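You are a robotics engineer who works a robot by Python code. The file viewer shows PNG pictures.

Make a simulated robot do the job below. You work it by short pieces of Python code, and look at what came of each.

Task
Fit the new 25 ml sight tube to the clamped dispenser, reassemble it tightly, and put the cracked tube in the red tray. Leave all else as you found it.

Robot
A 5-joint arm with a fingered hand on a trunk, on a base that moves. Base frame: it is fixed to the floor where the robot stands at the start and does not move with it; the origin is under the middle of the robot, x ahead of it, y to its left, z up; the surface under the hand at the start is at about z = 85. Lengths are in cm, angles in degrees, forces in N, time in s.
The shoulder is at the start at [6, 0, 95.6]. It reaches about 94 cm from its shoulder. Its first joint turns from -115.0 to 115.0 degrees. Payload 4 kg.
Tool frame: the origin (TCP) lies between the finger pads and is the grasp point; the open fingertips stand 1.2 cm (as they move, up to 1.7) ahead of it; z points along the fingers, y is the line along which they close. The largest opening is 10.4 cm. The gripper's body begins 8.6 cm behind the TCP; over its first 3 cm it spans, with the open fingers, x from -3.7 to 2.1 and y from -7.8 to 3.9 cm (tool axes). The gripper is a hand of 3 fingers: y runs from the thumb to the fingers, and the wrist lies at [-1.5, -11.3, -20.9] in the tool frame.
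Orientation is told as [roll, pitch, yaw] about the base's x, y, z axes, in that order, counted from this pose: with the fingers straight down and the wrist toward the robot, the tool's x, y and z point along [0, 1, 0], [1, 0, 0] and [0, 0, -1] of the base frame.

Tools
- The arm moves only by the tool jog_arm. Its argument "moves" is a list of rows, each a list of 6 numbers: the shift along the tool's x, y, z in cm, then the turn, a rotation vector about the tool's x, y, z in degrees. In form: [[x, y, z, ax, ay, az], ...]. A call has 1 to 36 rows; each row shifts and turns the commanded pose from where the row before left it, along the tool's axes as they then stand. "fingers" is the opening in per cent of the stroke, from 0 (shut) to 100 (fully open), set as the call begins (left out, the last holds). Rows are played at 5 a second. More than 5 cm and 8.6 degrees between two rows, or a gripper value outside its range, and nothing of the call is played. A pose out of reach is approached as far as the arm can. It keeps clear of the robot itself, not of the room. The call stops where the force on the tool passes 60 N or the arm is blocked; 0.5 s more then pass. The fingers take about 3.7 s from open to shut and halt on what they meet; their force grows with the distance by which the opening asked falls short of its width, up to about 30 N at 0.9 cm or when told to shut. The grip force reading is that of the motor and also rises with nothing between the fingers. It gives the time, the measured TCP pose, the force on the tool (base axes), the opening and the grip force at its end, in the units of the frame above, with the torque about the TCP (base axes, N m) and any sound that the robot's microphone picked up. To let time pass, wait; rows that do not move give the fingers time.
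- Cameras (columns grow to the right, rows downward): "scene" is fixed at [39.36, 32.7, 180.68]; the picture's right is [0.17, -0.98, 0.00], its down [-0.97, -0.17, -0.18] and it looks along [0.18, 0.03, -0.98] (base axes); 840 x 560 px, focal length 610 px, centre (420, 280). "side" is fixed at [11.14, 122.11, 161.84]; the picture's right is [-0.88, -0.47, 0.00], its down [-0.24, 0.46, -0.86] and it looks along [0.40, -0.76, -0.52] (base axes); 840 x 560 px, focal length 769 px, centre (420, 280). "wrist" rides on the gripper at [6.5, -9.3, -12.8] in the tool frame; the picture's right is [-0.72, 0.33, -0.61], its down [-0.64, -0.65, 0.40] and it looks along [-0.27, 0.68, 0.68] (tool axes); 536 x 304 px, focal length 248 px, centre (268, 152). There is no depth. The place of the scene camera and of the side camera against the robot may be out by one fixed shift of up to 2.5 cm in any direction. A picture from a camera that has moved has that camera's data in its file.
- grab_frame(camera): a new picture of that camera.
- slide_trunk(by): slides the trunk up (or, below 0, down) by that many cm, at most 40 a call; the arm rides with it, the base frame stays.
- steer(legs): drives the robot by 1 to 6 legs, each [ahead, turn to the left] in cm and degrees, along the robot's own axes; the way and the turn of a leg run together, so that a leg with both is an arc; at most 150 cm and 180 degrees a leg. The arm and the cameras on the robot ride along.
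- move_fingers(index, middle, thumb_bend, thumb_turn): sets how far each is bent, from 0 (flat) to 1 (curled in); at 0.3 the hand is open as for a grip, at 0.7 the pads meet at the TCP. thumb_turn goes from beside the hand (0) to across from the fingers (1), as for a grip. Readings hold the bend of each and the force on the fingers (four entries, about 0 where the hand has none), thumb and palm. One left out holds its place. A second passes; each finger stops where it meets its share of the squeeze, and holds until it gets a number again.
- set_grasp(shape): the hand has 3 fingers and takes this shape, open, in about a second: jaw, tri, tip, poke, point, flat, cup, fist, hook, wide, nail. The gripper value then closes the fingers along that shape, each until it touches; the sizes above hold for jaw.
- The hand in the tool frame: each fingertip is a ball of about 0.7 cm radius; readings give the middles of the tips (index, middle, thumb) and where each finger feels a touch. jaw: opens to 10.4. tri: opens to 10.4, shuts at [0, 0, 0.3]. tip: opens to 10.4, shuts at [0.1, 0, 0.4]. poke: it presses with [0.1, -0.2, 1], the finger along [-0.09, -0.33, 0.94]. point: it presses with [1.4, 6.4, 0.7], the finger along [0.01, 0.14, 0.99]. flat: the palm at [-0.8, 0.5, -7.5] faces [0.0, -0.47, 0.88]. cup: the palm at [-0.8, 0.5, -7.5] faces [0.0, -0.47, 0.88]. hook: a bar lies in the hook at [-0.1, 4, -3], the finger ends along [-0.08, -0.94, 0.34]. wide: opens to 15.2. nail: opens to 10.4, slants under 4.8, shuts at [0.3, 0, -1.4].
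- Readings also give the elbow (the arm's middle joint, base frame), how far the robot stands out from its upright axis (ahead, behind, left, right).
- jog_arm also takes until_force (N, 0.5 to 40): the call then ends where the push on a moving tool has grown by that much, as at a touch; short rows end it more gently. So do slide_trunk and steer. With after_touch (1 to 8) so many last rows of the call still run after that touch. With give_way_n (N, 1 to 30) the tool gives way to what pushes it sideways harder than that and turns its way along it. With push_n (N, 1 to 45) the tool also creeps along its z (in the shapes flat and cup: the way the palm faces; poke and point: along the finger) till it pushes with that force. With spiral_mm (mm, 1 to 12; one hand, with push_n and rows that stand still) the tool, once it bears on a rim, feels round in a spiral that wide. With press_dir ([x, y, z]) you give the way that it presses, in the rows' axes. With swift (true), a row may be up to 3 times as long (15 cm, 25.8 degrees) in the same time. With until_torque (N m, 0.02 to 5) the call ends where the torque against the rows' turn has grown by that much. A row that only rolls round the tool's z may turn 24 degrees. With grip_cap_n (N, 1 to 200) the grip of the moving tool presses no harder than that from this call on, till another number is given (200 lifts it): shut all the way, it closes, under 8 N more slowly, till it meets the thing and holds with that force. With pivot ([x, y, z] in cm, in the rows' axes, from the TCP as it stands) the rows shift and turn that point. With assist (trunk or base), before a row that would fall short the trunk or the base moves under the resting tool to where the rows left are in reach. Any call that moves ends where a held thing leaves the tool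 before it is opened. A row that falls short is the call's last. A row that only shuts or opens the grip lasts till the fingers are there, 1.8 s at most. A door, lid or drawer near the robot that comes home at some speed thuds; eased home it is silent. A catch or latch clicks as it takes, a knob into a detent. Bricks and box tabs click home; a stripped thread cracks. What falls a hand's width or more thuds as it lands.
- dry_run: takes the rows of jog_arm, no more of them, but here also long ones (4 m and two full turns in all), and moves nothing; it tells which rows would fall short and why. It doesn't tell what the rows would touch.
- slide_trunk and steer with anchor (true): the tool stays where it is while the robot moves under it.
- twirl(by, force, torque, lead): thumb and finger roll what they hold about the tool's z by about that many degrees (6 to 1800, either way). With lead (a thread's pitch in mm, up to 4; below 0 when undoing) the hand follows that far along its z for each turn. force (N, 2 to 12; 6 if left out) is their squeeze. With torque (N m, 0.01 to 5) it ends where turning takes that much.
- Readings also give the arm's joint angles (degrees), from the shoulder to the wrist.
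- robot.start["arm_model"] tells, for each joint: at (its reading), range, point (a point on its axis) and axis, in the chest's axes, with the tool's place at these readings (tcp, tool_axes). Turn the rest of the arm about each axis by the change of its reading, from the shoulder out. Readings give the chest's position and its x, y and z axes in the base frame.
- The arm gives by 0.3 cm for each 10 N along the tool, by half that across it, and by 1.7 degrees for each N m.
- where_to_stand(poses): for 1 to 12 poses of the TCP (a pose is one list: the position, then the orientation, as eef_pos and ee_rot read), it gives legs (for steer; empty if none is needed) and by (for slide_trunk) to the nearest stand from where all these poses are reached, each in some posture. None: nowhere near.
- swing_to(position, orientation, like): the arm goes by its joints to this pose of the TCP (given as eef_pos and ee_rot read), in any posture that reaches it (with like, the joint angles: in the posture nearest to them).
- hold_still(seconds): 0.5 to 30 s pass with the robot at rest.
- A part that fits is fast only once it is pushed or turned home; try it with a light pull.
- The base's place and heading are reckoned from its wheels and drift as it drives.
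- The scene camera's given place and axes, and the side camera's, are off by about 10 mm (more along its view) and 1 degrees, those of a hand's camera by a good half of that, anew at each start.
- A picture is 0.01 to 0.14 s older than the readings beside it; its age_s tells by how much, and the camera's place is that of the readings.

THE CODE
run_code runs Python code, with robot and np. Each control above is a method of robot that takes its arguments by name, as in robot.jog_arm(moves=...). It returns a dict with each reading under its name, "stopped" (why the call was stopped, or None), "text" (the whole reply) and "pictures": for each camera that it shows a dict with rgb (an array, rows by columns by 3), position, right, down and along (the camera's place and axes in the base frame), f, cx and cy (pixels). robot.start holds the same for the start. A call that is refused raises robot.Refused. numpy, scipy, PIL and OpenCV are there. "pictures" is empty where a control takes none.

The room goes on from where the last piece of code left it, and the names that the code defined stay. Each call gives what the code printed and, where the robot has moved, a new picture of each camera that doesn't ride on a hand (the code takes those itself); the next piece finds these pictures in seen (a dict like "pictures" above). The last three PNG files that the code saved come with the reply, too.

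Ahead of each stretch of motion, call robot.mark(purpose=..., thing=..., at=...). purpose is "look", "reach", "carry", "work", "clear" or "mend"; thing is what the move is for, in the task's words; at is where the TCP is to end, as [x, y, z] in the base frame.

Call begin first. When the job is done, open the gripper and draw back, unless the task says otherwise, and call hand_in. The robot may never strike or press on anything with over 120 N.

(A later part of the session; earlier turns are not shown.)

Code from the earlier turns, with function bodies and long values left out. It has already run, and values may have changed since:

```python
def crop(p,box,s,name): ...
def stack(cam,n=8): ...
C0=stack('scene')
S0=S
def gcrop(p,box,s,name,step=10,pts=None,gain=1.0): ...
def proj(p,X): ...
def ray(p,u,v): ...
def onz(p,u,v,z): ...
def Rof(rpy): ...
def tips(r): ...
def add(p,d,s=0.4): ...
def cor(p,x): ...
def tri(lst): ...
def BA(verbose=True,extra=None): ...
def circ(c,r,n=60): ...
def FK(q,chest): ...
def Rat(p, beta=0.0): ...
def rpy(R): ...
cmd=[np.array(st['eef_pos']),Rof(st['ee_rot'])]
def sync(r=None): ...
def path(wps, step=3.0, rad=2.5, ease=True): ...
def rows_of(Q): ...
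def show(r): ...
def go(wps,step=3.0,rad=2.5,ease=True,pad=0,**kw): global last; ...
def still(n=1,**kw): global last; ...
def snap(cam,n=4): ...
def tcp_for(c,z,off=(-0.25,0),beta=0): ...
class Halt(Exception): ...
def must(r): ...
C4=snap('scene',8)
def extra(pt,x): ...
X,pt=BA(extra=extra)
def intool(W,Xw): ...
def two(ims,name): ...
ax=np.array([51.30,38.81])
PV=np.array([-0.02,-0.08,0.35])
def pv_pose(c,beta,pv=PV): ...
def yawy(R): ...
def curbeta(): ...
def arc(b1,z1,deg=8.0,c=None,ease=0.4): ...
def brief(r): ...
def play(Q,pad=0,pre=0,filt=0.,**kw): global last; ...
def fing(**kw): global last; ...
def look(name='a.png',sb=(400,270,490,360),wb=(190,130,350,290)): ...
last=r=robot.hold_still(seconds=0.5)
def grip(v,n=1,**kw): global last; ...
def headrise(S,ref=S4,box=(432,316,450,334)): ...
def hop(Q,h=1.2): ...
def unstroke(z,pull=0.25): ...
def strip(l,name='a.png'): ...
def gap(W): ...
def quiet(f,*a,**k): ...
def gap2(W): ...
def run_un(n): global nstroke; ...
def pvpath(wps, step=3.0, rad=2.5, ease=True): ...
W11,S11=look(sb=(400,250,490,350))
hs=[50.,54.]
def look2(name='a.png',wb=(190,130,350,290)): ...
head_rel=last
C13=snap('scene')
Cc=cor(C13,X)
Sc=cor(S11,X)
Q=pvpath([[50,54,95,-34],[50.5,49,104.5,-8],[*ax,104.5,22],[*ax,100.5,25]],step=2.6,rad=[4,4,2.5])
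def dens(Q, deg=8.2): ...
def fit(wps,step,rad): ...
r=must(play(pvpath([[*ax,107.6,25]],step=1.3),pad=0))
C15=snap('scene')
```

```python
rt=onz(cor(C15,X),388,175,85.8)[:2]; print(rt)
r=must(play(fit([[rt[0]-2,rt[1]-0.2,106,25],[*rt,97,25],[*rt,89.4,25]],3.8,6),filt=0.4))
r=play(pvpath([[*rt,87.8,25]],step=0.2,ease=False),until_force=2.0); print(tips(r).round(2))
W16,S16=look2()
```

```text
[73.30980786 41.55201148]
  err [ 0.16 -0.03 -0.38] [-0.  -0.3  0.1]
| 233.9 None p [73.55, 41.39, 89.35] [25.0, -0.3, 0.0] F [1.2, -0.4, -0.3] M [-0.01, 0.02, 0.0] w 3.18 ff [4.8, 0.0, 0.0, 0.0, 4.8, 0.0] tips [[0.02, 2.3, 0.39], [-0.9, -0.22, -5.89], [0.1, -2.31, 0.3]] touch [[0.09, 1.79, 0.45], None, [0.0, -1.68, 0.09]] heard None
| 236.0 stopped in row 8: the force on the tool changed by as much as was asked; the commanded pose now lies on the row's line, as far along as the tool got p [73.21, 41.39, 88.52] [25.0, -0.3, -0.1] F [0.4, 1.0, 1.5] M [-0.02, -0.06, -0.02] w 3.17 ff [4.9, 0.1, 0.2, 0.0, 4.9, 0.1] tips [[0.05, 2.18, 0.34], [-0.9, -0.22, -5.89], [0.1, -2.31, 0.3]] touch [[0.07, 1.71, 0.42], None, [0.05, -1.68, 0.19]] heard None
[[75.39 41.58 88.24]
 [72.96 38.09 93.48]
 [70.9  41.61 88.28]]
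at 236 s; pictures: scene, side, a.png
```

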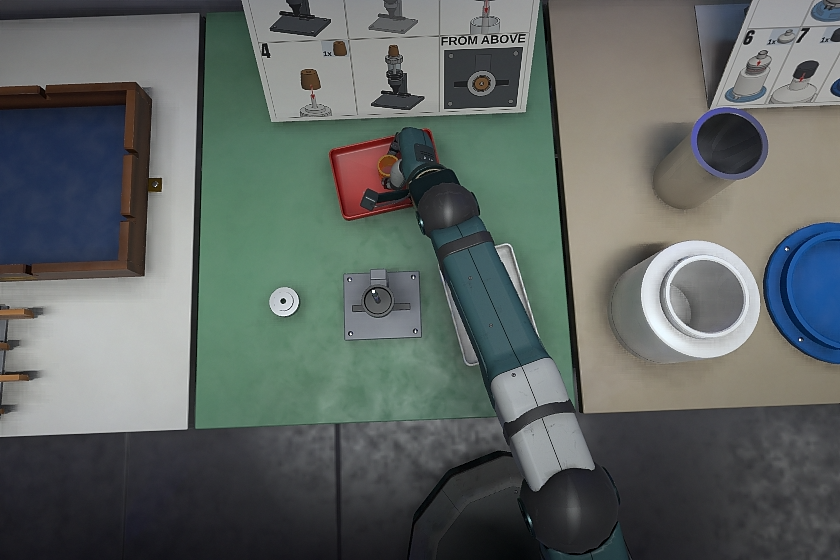

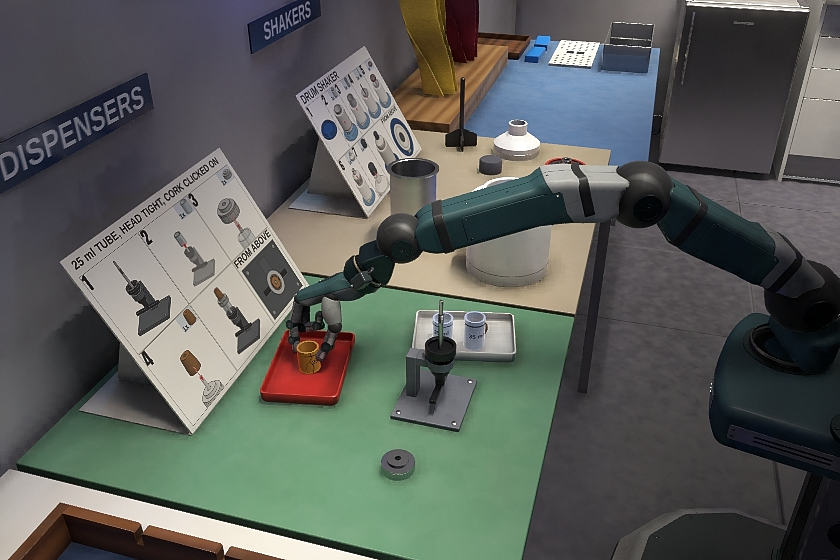

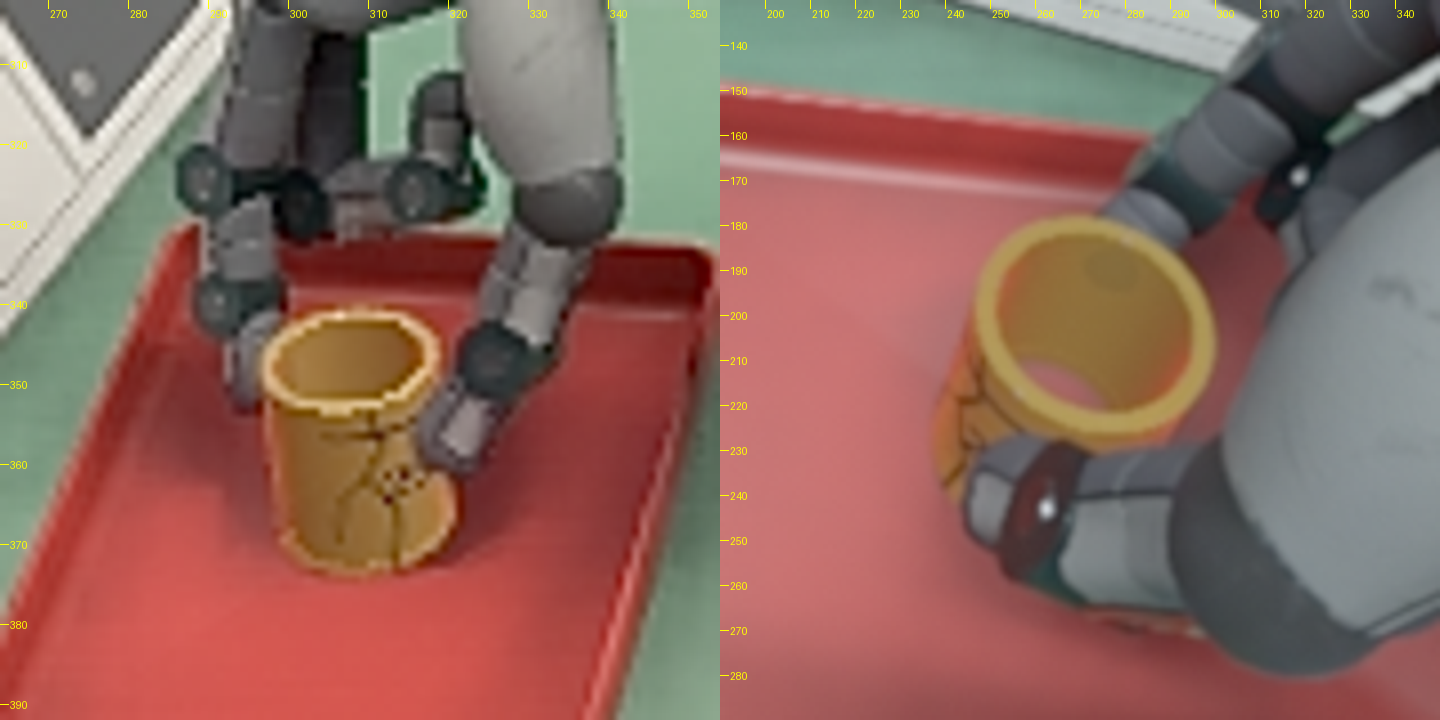

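```python
robot.mark(purpose='clear',thing='cracked tube',at=[73.2,41.4,94.])
must(grip(46)); sync()
HS=[([6.9,-9.2,-12.8],2.6),([4,-9.5,-16],1.5),([-1.5,-11.3,-20.9],4.5),([-1.5,-7.5,-15.8],4.4),([-1,-3.5,-11],3.3),([-0.5,0.5,-8.8],2.8),([0,-4.5,-6.5],2.0),([0,-3.8,-2],1.0),([0,3.6,-3],1.0),([0,2.6,-6.3],1.3),([0,3.1,0.35],.75),([0,-3.2,0.3],.85),([-.95,0.3,-3.1],.8)]
OB={'rod':([51.3,38.8],0.4,103.3),'cup':([51.3,38.8],2.3,95.5),'post':([55.2,39.6],1.6,93.5),'t35':([52.8,23.4],1.7,90.6),'old':(list(rt),1.7,89.4),'drum':(list(onz(cor(C0,X),700,299,99)[:2]),9,103)}
def clear(Q,skip=()):
    best={}
    for q in Q:
        R=Rat(q[:3],q[3])
        for k,(c,rr) in enumerate(HS):
            P_=q[:3]+R@np.array(c,float)
            for n,(o,ro,zt) in OB.items():
                if n in skip: continue
                d=np.hypot(max(np.linalg.norm(P_[:2]-o)-ro,0),max(P_[2]-zt,0))-rr
                if d<best.get(n,(99,))[0]: best[n]=(round(float(d),2),k)
    return best
ft=np.array([58.3,23.93])
Q=fit([[*rt,96,22],[62,27,98,-22],[*ft,96.5,-35],[*ft,92.3,-38]],3.6,[4,4,2])
print(len(Q),clear(Q),clear(pvpath([[*ft,88.3,-38]])[-1:]))
if min(v[0] for k,v in clear(Q).items() if k!='old')<1.0: raise Halt('tight')
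robot.mark(purpose='reach',thing='new 25 ml sight tube',at=[float(v) for v in pv_pose([*ft,88.3],-38)[0]])
r=must(play(Q,filt=0.5))
W17,S17=look2(wb=(150,130,340,304)); C17=snap('scene'); r17=r
```

```text
| 237.4 None p [73.21, 41.41, 88.48] [25.0, -0.2, -0.1] F [-0.09, 0.03, 0.66] M [-0.04, 0.0, 0.02] w 4.81 ff [0.0, 0.0, 0.0, 0.1, 0.0, 0.1] tips [[-0.02, 3.06, 0.4], [-0.9, -0.31, -4.8], [0.02, -3.23, 0.35]] touch None heard None
20 {'rod': (5.7, 0), 'cup': (8.21, 9), 'post': (9.28, 8), 't35': (2.68, 11), 'old': (0.57, 10), 'drum': (14.09, 3)} {'rod': (9.24, 5), 'cup': (7.35, 5), 'post': (8.66, 9), 't35': (0.79, 7), 'old': (17.67, 10), 'drum': (13.86, 3)}
  err [ 0.25 -0.04  0.1 ] [ 0.1  0.3 -0.3]
| 241.9 None p [58.37, 24.06, 92.66] [-37.7, 0.0, 65.7] F [0.4, 0.3, 0.6] M [0.0, -0.03, -0.03] w 4.75 ff [0.0, 0.0, 0.1, 0.0, 0.0, 0.0] tips [[-0.02, 3.06, 0.4], [-0.97, -0.29, -4.7], [0.02, -3.23, 0.35]] touch None heard None
at 242 s; pictures: scene, side, a.png
```

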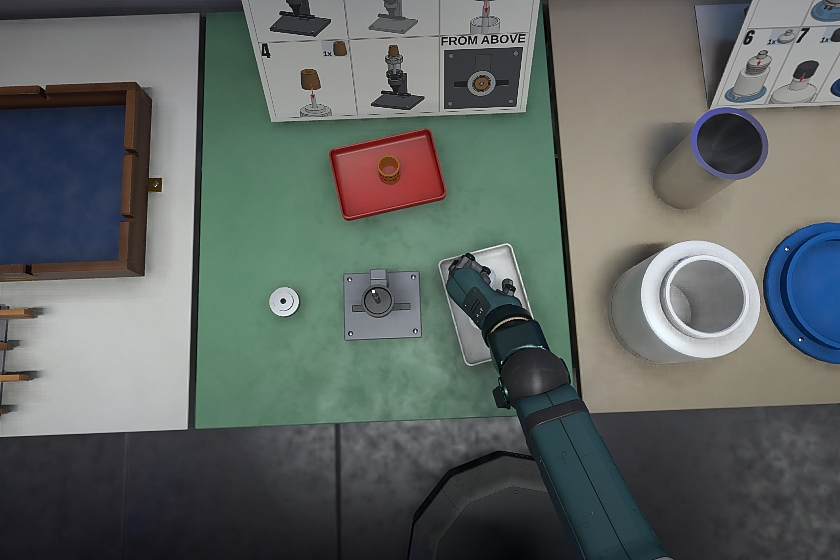

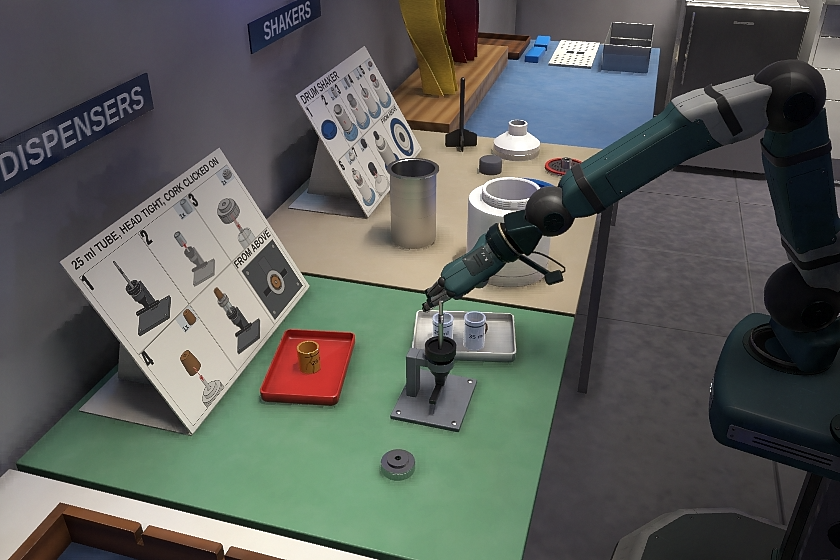

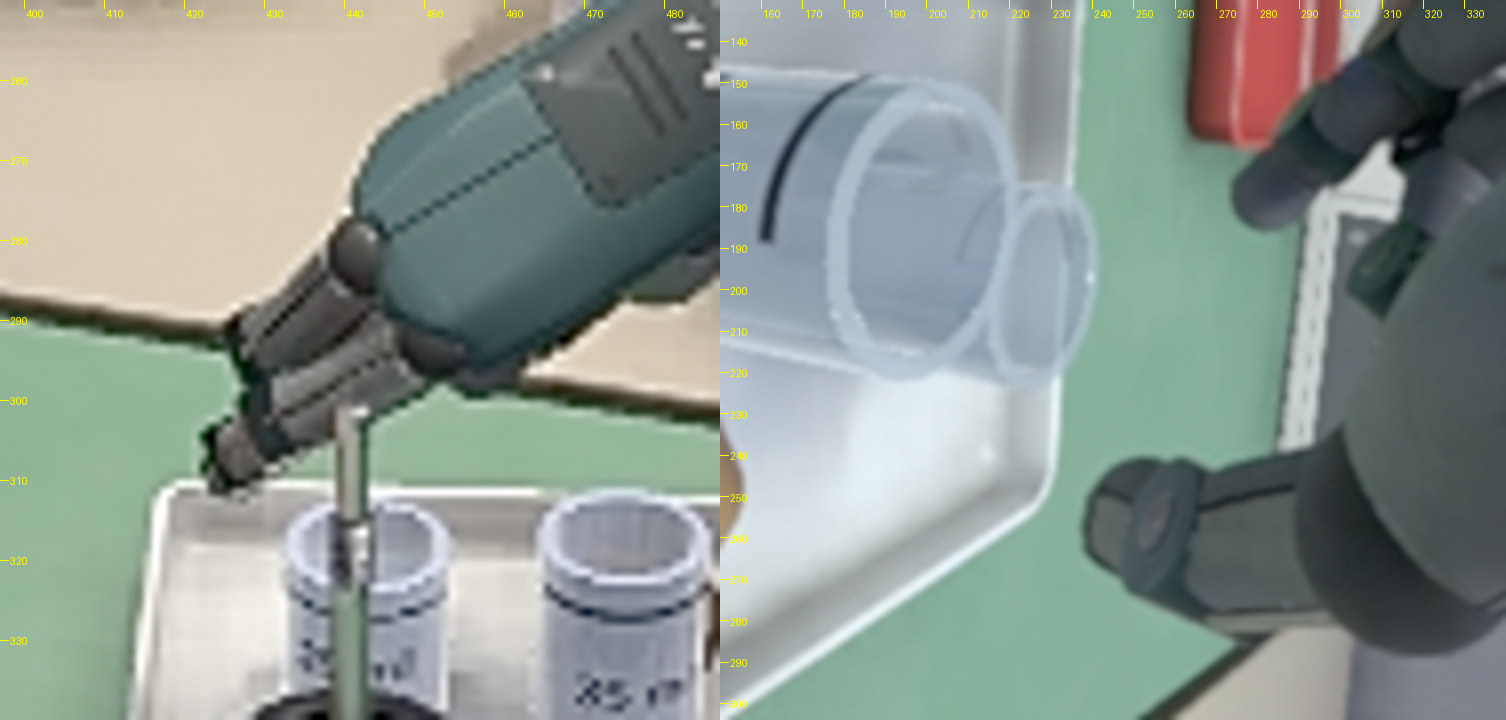

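```python
Wc=cor(W17,X)
print(tri([(Wc,228.2,198.7),(cor(S17,X),443.2,317.8),(cor(C0,X),484.8,277.8)]), tri([(Wc,199,186),(cor(S17,X),475.1,317.2),(cor(C4,X),484.1,313.2)]))
pp=np.vstack([circ([*ft,89.3],1.7),circ([52.8,23.4,90.55],1.7)])
gcrop(W17,(60,120,300,304),5,'a.png',pts=proj(Wc,pp))
print(cmd[0]+cmd[1]@PV, np.array(r17['eef_pos'])+Rof(r17['ee_rot'])@PV)
```

```text
[58.25035431 24.0340503  89.25815544] [52.69021145 23.44846059 90.73060726]
[58.42328741 23.91124717 92.34764999] [58.54657304 23.89249749 92.3953023 ]
at 242 s; pictures: a.png
```

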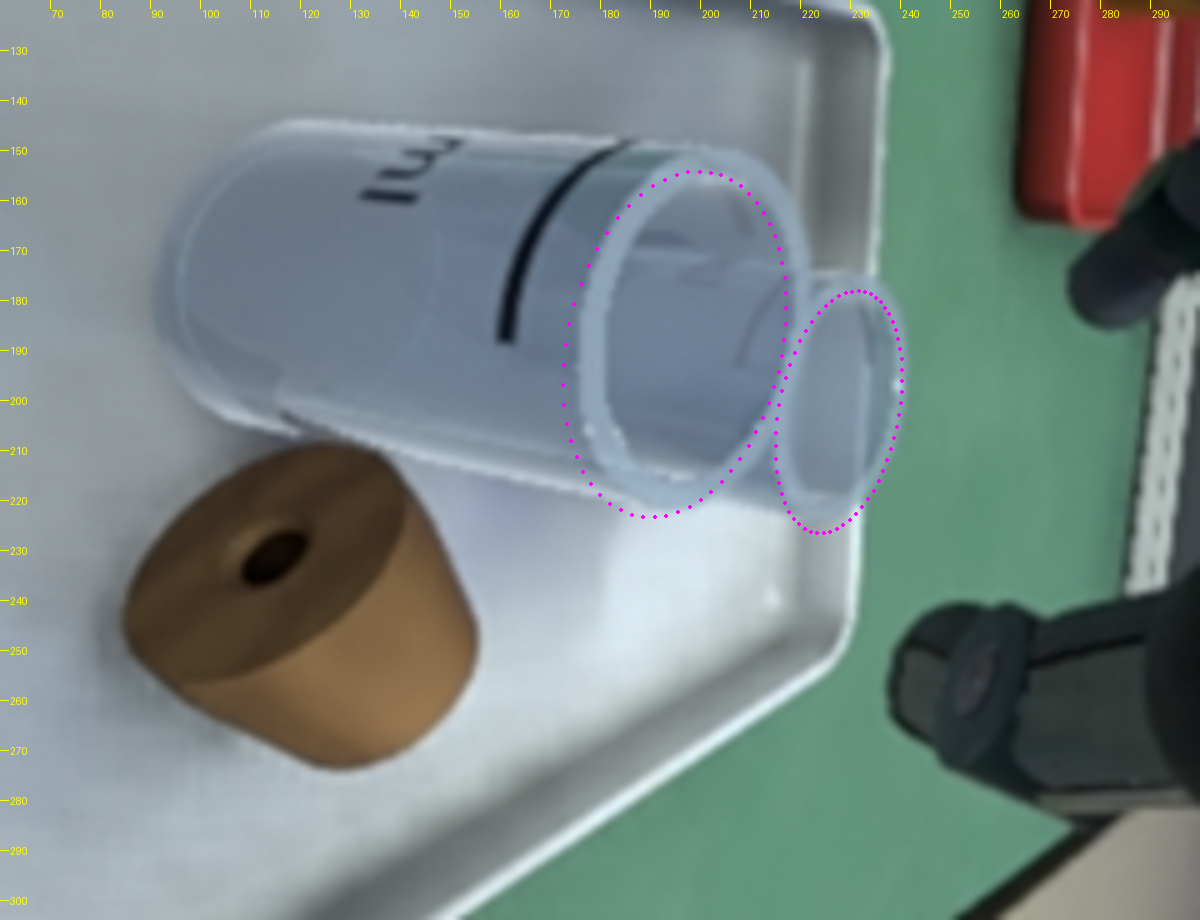

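```python
ft=np.array([58.25,24.02])
r=must(play(pvpath([[*ft,88.35,-38]],step=1.3),filt=0.4,fingers=42))
r=must(grip(0,grip_cap_n=6)); print(tips(r).round(2))
Wg,Sg=look2('b.png')
if not(2.6<r['width']<3.6): raise Halt('grip')
robot.mark(purpose='carry',thing='new 25 ml sight tube: over the rod into its seat',at=[float(v) for v in pv_pose([*ax,97.9],-38)[0]])
Q=fit([[*ft,99,-38],[56.5,28,108.2,-38],[*ax,108.2,-38],[*ax,106.9,-38]],3.4,[4,4,0.8]); print(len(Q),clear(Q))
r=must(play(Q,filt=0.5))
W18,S18=look(sb=(400,250,490,370),wb=(140,140,330,290)); C18=snap('scene'); r18=r
gcrop(C18,(335,255,415,335),10,'c.png')
```

```text
err [ 0.05 -0.2   0.02] [ 0.1  0.3 -0.4]
| 244.0 None p [58.12, 23.99, 88.63] [-37.7, 0.0, 65.7] F [0.0, 0.5, -0.6] M [0.01, -0.02, 0.02] w 4.39 ff [0.1, 0.1, 0.0, 0.0, 0.0, 0.0] tips [[0.0, 2.92, 0.35], [-0.97, -0.29, -4.7], [0.03, -2.95, 0.27]] touch None heard None
| 245.5 None p [58.12, 23.99, 88.63] [-37.7, 0.0, 65.7] F [0.15, -0.01, 0.0] M [-0.03, -0.03, 0.02] w 2.98 ff [5.9, 0.0, 0.0, 0.0, 5.9, 0.0] tips [[0.01, 2.08, 0.47], [-0.82, -0.3, -5.26], [-0.01, -2.38, 0.26]] touch [[0.01, 1.58, 0.37], None, [-0.04, -1.86, 0.21]] heard None
[[59.23 25.77 88.25]
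 [55.66 24.77 93.29]
 [57.29 21.75 88.43]]
13 {'rod': (3.68, 11), 'cup': (7.46, 5), 'post': (8.74, 9), 't35': (0.99, 7), 'old': (17.68, 10), 'drum': (13.88, 3)}
  err [-0.07 -0.02  0.13] [-0.1 -0.1  0.1]
| 248.6 None p [51.01, 38.9, 107.29] [-38.1, 0.1, 82.0] F [-0.8, 0.6, -0.2] M [0.0, 0.0, 0.03] w 2.85 ff [5.6, 0.0, 0.0, 0.0, 5.6, 0.0] tips [[0.01, 2.08, 0.47], [-0.83, -0.23, -5.89], [-0.01, -2.38, 0.26]] touch [[0.08, 1.6, 0.4], None, [0.0, -1.82, 0.35]] heard None
at 249 s; pictures: scene, side, b.png, a.png, c.png
```

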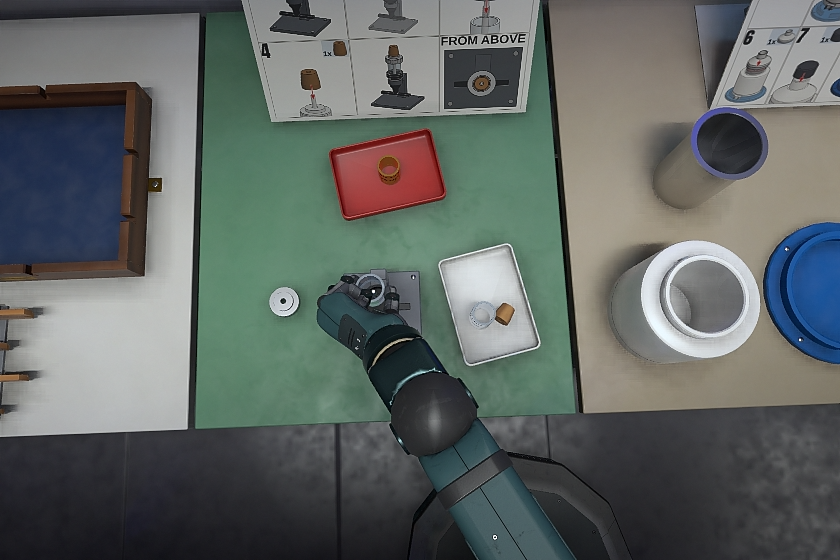

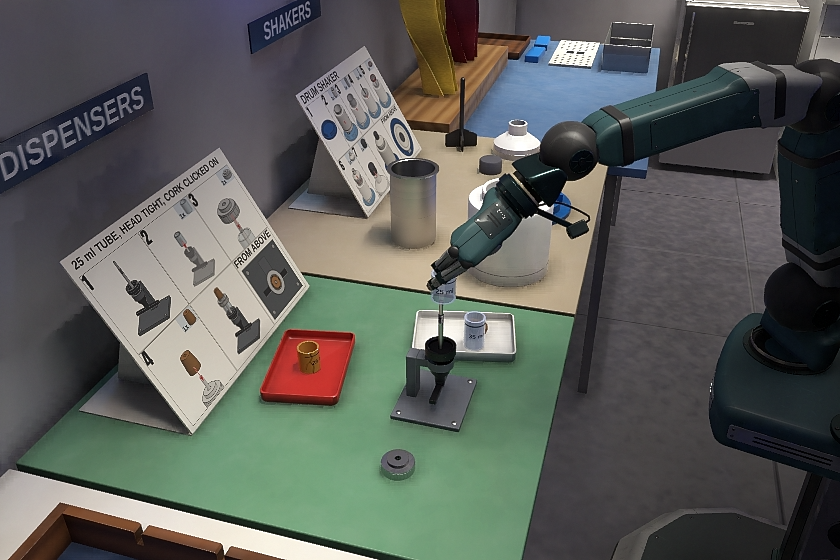

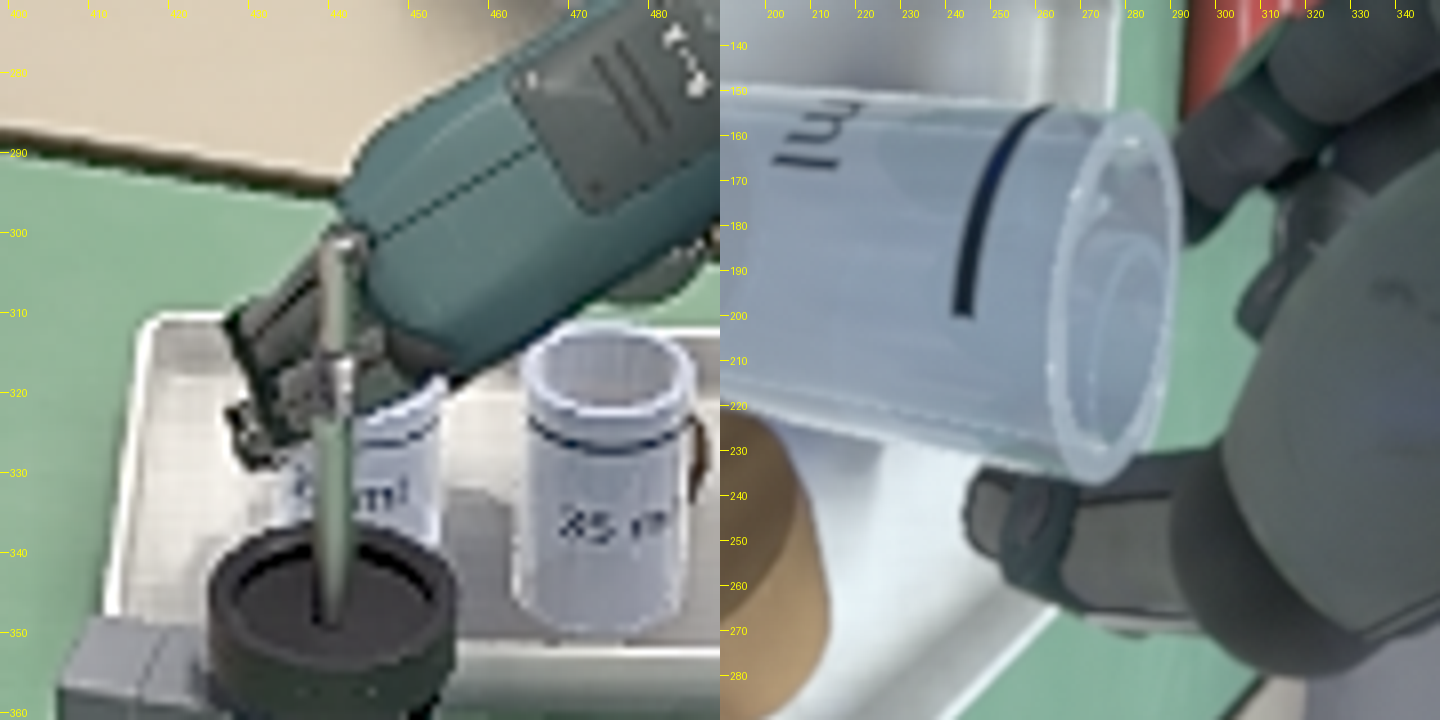

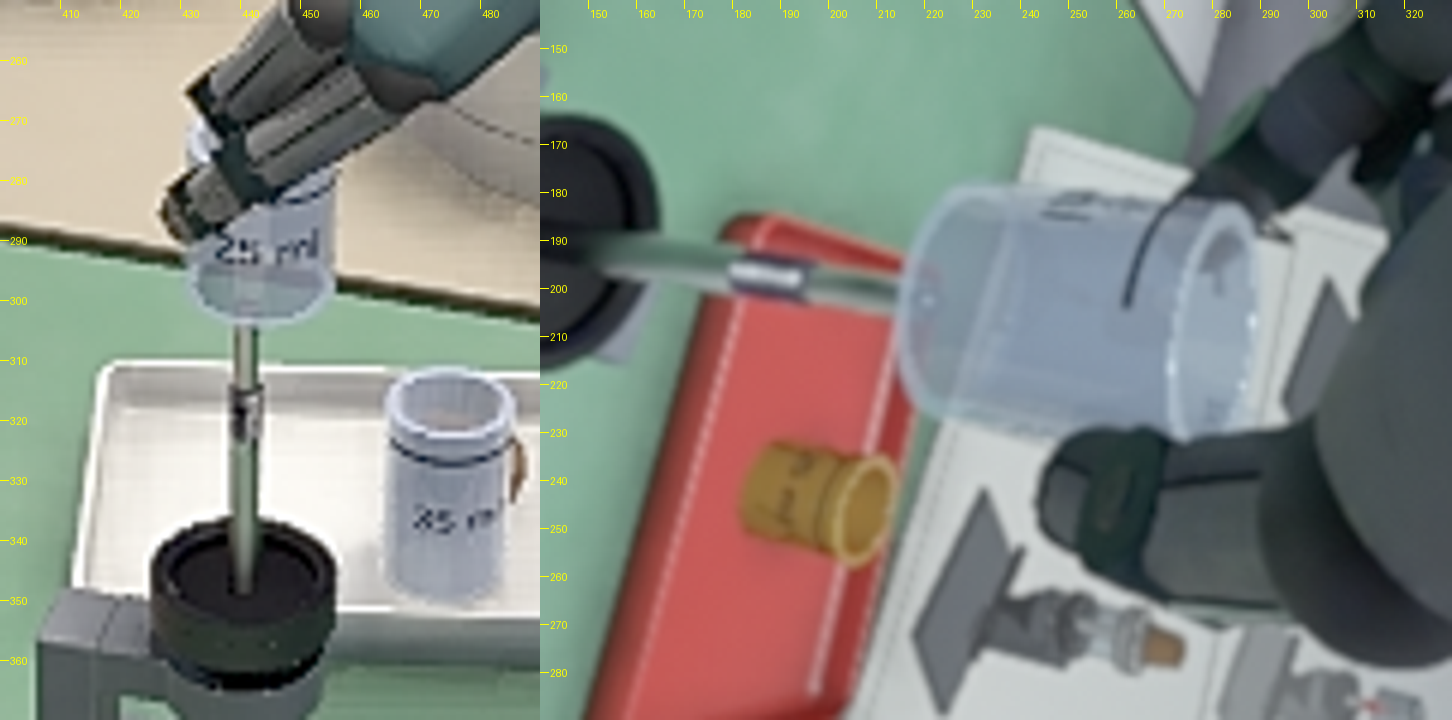

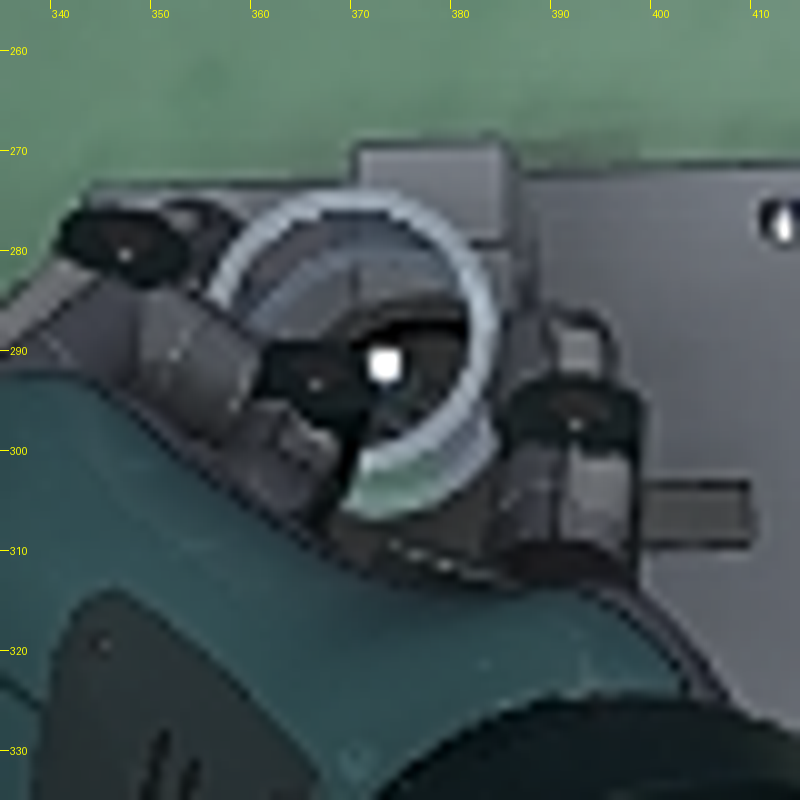

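```python
Sc,Cc,Wc=cor(S18,X),cor(C18,X),cor(W18,X)
rod=tri([(Sc,441.2,300.7),(Cc,373.5,291.4)])
tb=tri([(Sc,443.5,297.3),(Cc,371.5,292.8)]); tt=tri([(Sc,443.4,272),(Cc,370.2,287.9)])
print(rod,tb,tt,tri([(Sc,443.4,272),(Cc,370.2,287.9),(Wc,280,207.3)]))
d=(rod-tb)[:2]; print(d)
c0=(cmd[0]+cmd[1]@PV); tgt=c0[:2]+0.85*d
r=must(play(pvpath([[*tgt,104,-38],[*tgt,99.2,-38]],step=1.8,rad=1),until_force=4))
W19,S19=look(sb=(400,290,490,380),wb=(180,150,320,270)); C19=snap('scene'); r19=r
gcrop(C19,(345,270,410,330),12,'c.png',gain=1.4)
```

```text
[ 51.33705384  38.84424399 103.20903698] [ 50.96460021  38.97419272 103.96480965] [ 50.99391002  38.85387524 107.95490061] [ 50.97589077  38.8711701  107.76554031]
[ 0.37245362 -0.12994874]
  err [-0.1   0.03  0.17] [ 0.1 -0.1  0.2]
| 252.1 None p [51.26, 38.83, 99.63] [-38.1, -0.1, 81.8] F [0.4, 0.1, 0.2] M [-0.04, -0.02, 0.0] w 3.05 ff [5.9, 0.0, 0.1, 0.0, 5.8, 0.0] tips [[0.01, 2.08, 0.47], [-0.73, -0.24, -5.93], [-0.03, -2.44, 0.17]] touch [[0.01, 1.62, 0.36], None, [0.03, -1.82, 0.18]] heard None
at 252 s; pictures: scene, side, a.png, c.png
```

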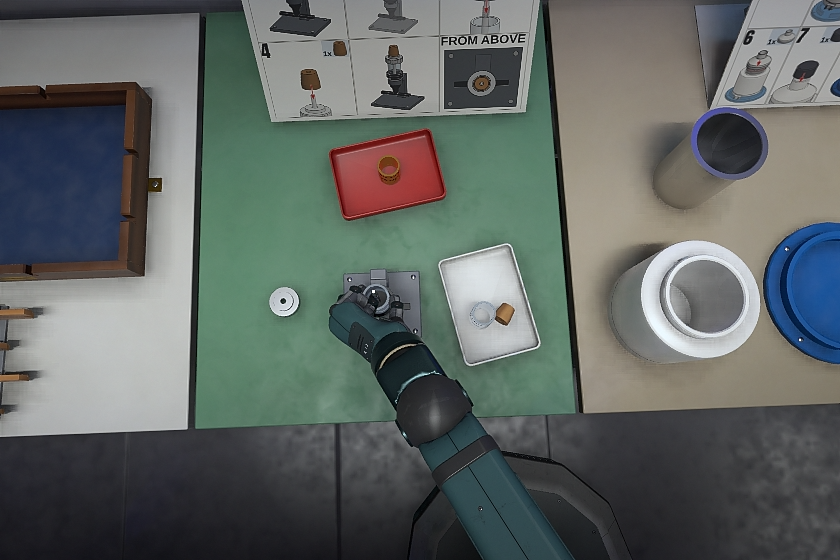

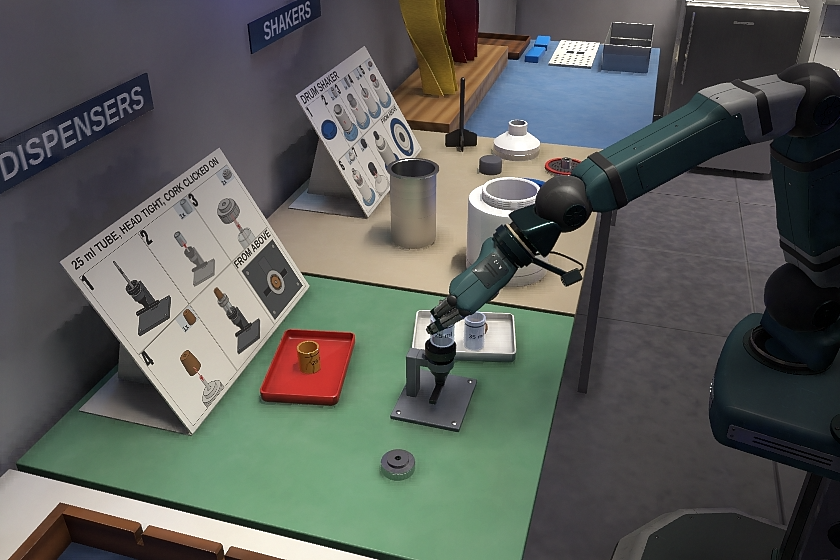

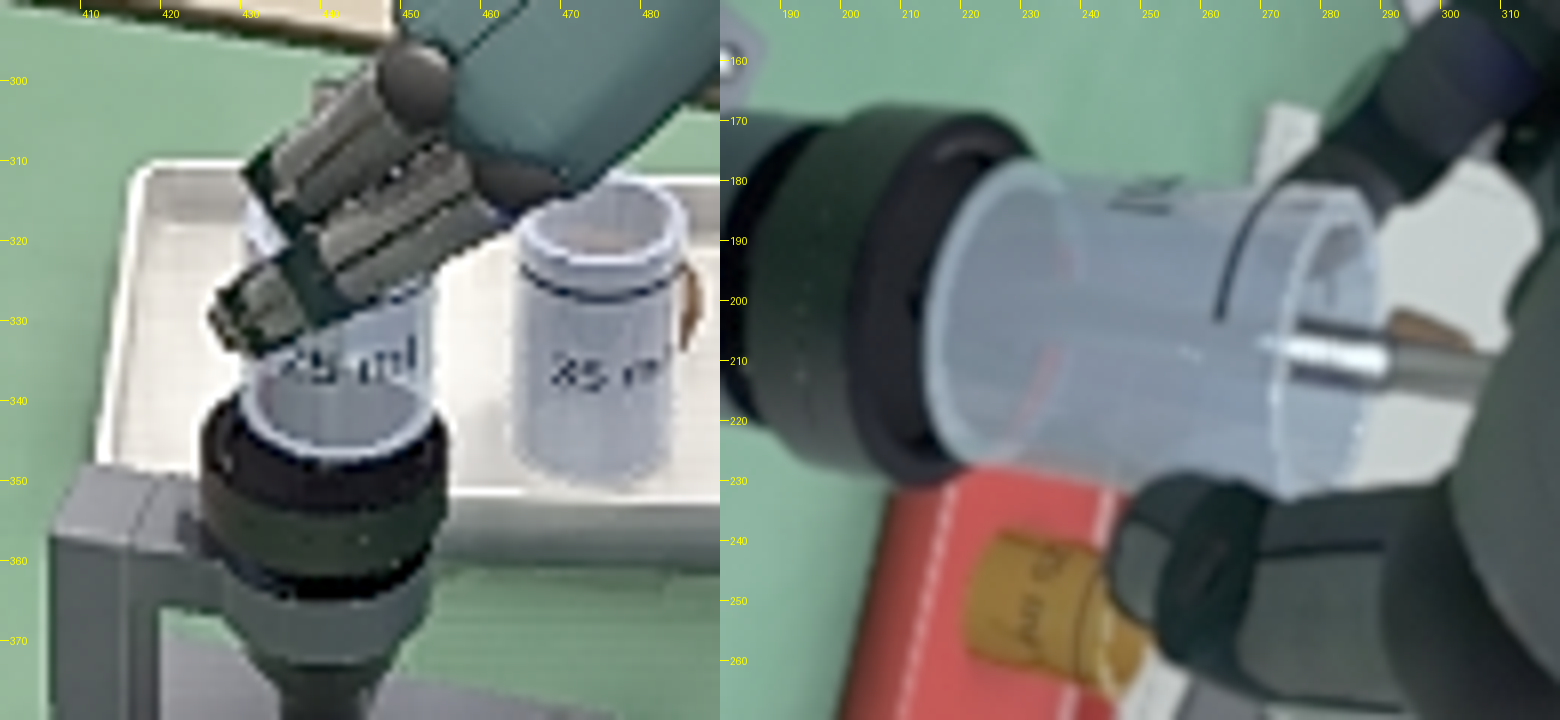

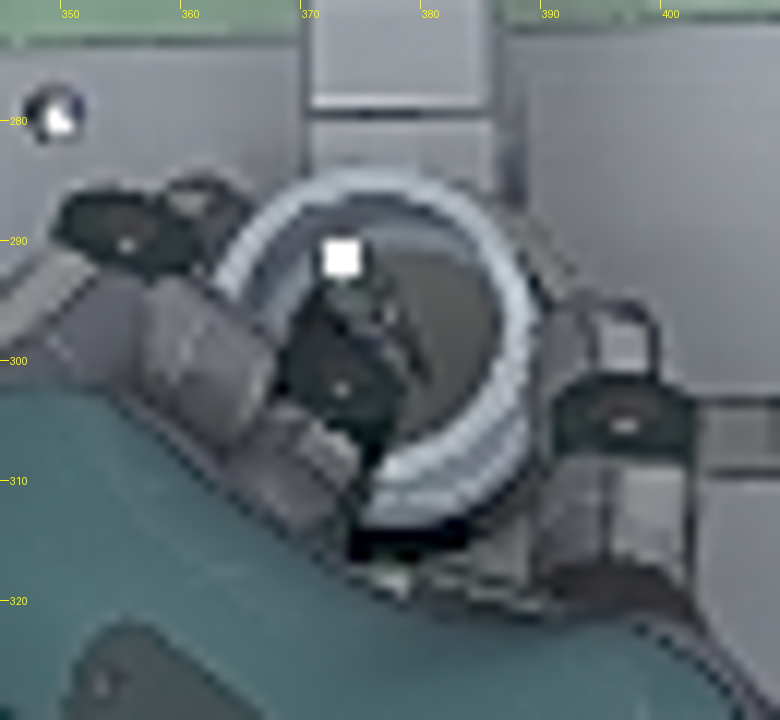

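```python
tgt=tgt+[0.15,0.15]
r=play(pvpath([[*tgt,98.8,-38],[*tgt,97.1,-38]],step=0.22,rad=0.1,ease=False),until_force=2.5); print(tips(r).round(2))
W20,S20=look(sb=(400,290,490,380),wb=(180,150,320,270)); C20=snap('scene'); r20=r
gcrop(C20,(345,270,410,330),12,'c.png',gain=1.4)
```

```text
| 254.3 stopped in row 8: the force on the tool changed by as much as was asked; the commanded pose now lies on the row's line, as far along as the tool got p [51.43, 38.92, 98.26] [-38.1, 0.0, 81.8] F [0.5, 0.1, 0.7] M [-0.06, 0.01, -0.01] w 2.93 ff [6.1, 0.0, 0.0, 0.0, 6.4, 0.1] tips [[0.01, 1.91, 0.45], [-0.73, -0.24, -5.93], [0.13, -2.4, 0.3]] touch [[0.04, 1.52, 0.4], None, [0.1, -1.77, 0.34]] heard None
[[ 51.97  40.77  97.9 ]
 [ 48.34  39.12 103.38]
 [ 51.17  36.53  97.94]]
at 254 s; pictures: scene, side, a.png, c.png
```

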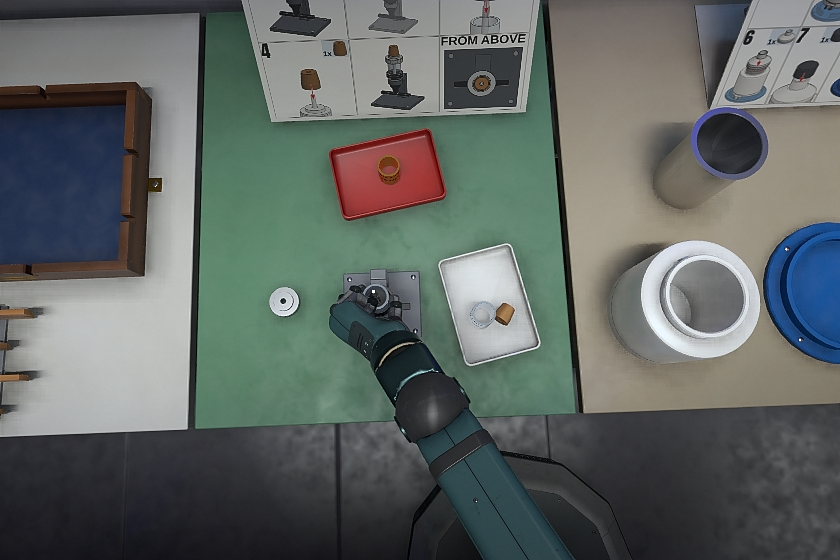

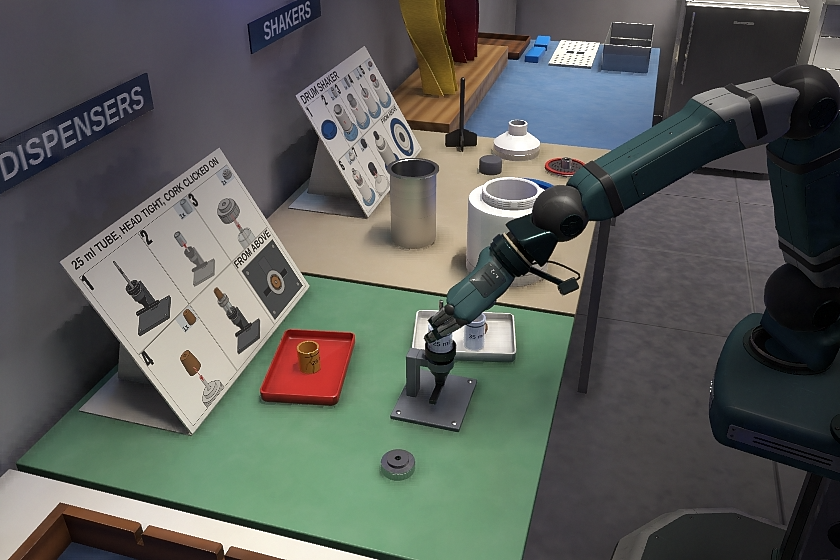

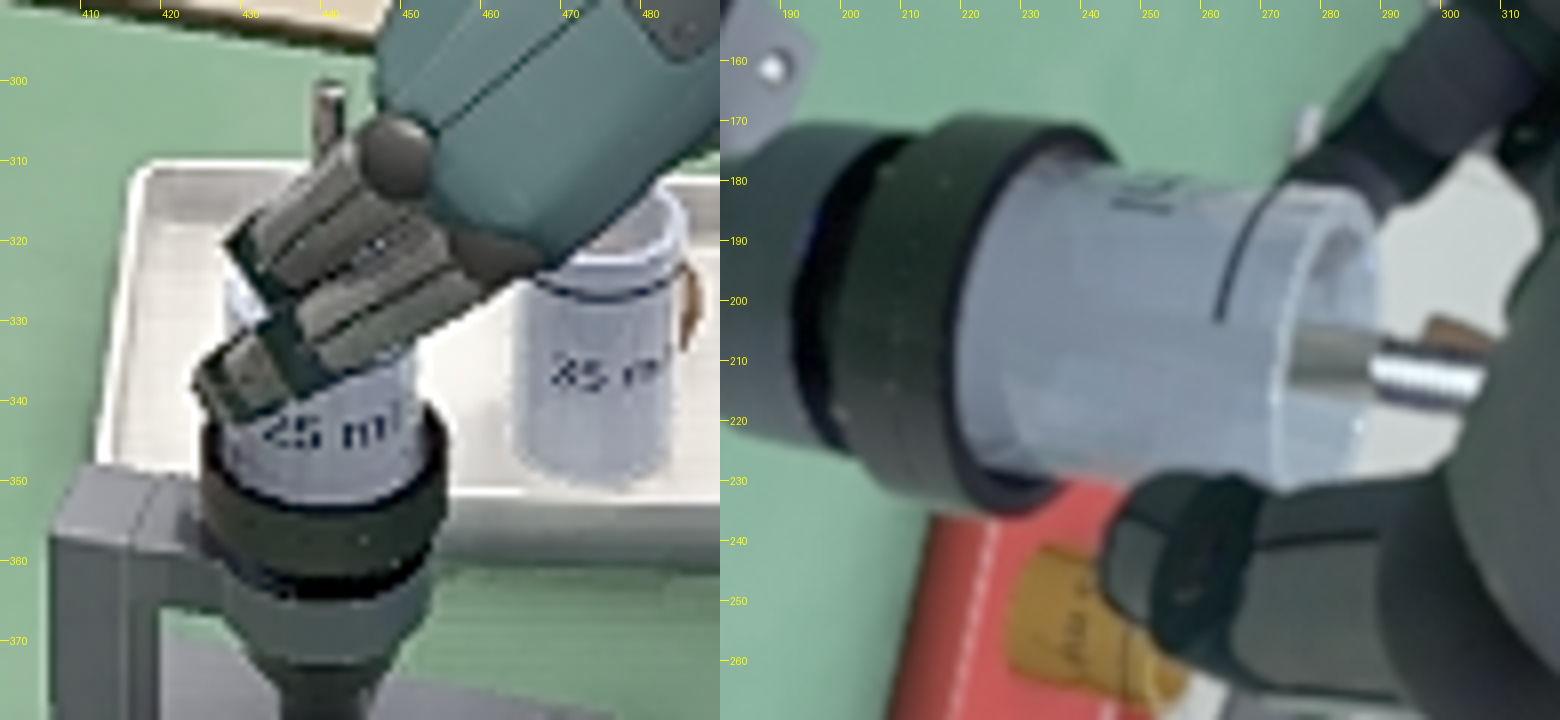

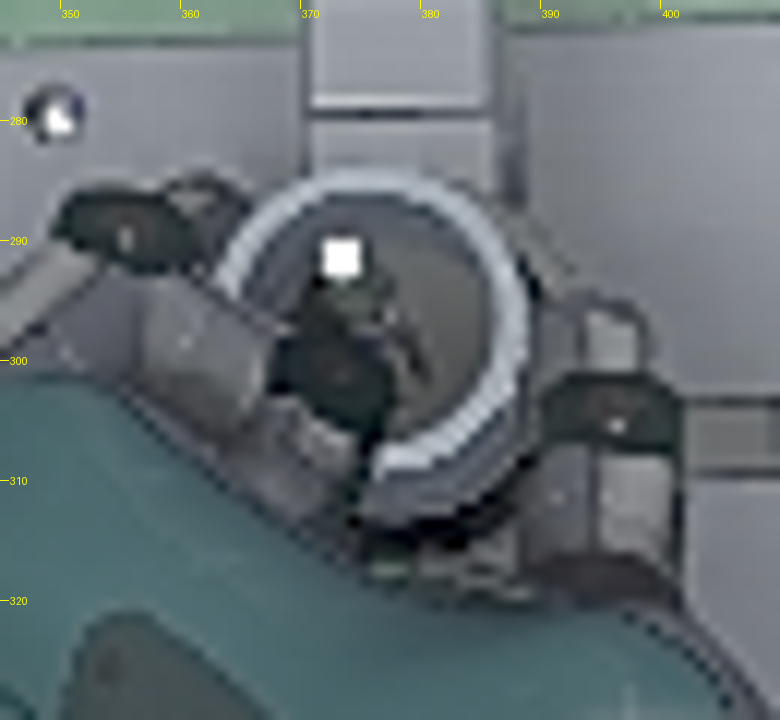

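```python
robot.mark(purpose='clear',thing='new 25 ml sight tube',at=[48.,39.4,102.])
must(grip(46)); sync()
gcrop(C20,(264,282,304,322),18,'b.png');gcrop(S20,(372,440,422,490),14,'c.png',gain=1.3)
hh=tri([(cor(S20,X),397.6,457.7),(cor(C20,X),283.2,300.9)]); print(hh, tips(head_rel)[[0,2]].mean(0))
hs=np.array([50.0,54.1])
Q=fit([[47.8,39.3,102,-38],[48.5,51,101,-38],[*hs,94,-38],[*hs,88.3,-38]],3.6,[2,4,3]); OB['new']=([51.3,38.8],1.7,98.9); print(len(Q),clear(Q))
robot.mark(purpose='reach',thing='head of the dispenser',at=[49.8,54.2,86.35])
r=must(play(Q,filt=0.5,fingers=56))
W21,S21=look2(); C21=snap('scene'); r21=r
two([gcrop(S21,(410,290,480,370),9,None,gain=1.2),gcrop(C21,(350,270,405,325),13,None,gain=1.3)],'b.png')
pp=np.vstack([circ([*hs,87.2],1.6),circ([*hs,86.6],2.25),[[*hs,87.2]]])
gcrop(W21,(190,150,310,270),7,'c.png',gain=1.5,pts=proj(cor(W21,X),pp))
```

```text
| 255.4 None p [51.43, 38.95, 98.21] [-38.1, 0.0, 81.8] F [-0.19, -0.08, 0.43] M [-0.02, -0.07, 0.01] w 4.75 ff [0.0, 1.3, 0.0, 0.0, 0.0, 0.0] tips [[0.07, 3.13, 0.47], [-0.85, -0.24, -5.0], [-0.08, -3.14, 0.34]] touch [None, [-1.56, 0.02, -2.82], None] heard None
[50.19307861 53.94039189 86.93457786] [50.00754189 54.07581475 85.97754655]
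11 {'rod': (0.92, 12), 'cup': (2.78, 11), 'post': (5.64, 10), 't35': (13.05, 11), 'old': (21.96, 10), 'drum': (28.84, 3), 'new': (0.59, 11)}
  err [ 0.29 -0.13 -0.  ] [ 0.1 -0.2 -0.3]
| 258.0 None p [50.06, 54.04, 88.56] [-38.2, -0.1, 91.6] F [-0.9, 0.0, 0.2] M [0.0, 0.01, 0.01] w 5.62 ff [0.1, 0.1, 0.1, 0.0, 0.1, 0.1] tips [[-0.02, 3.64, 0.44], [-0.86, -0.29, -4.68], [-0.01, -3.74, 0.28]] touch None heard None
at 258 s; pictures: scene, side, a.png, b.png, c.png
```

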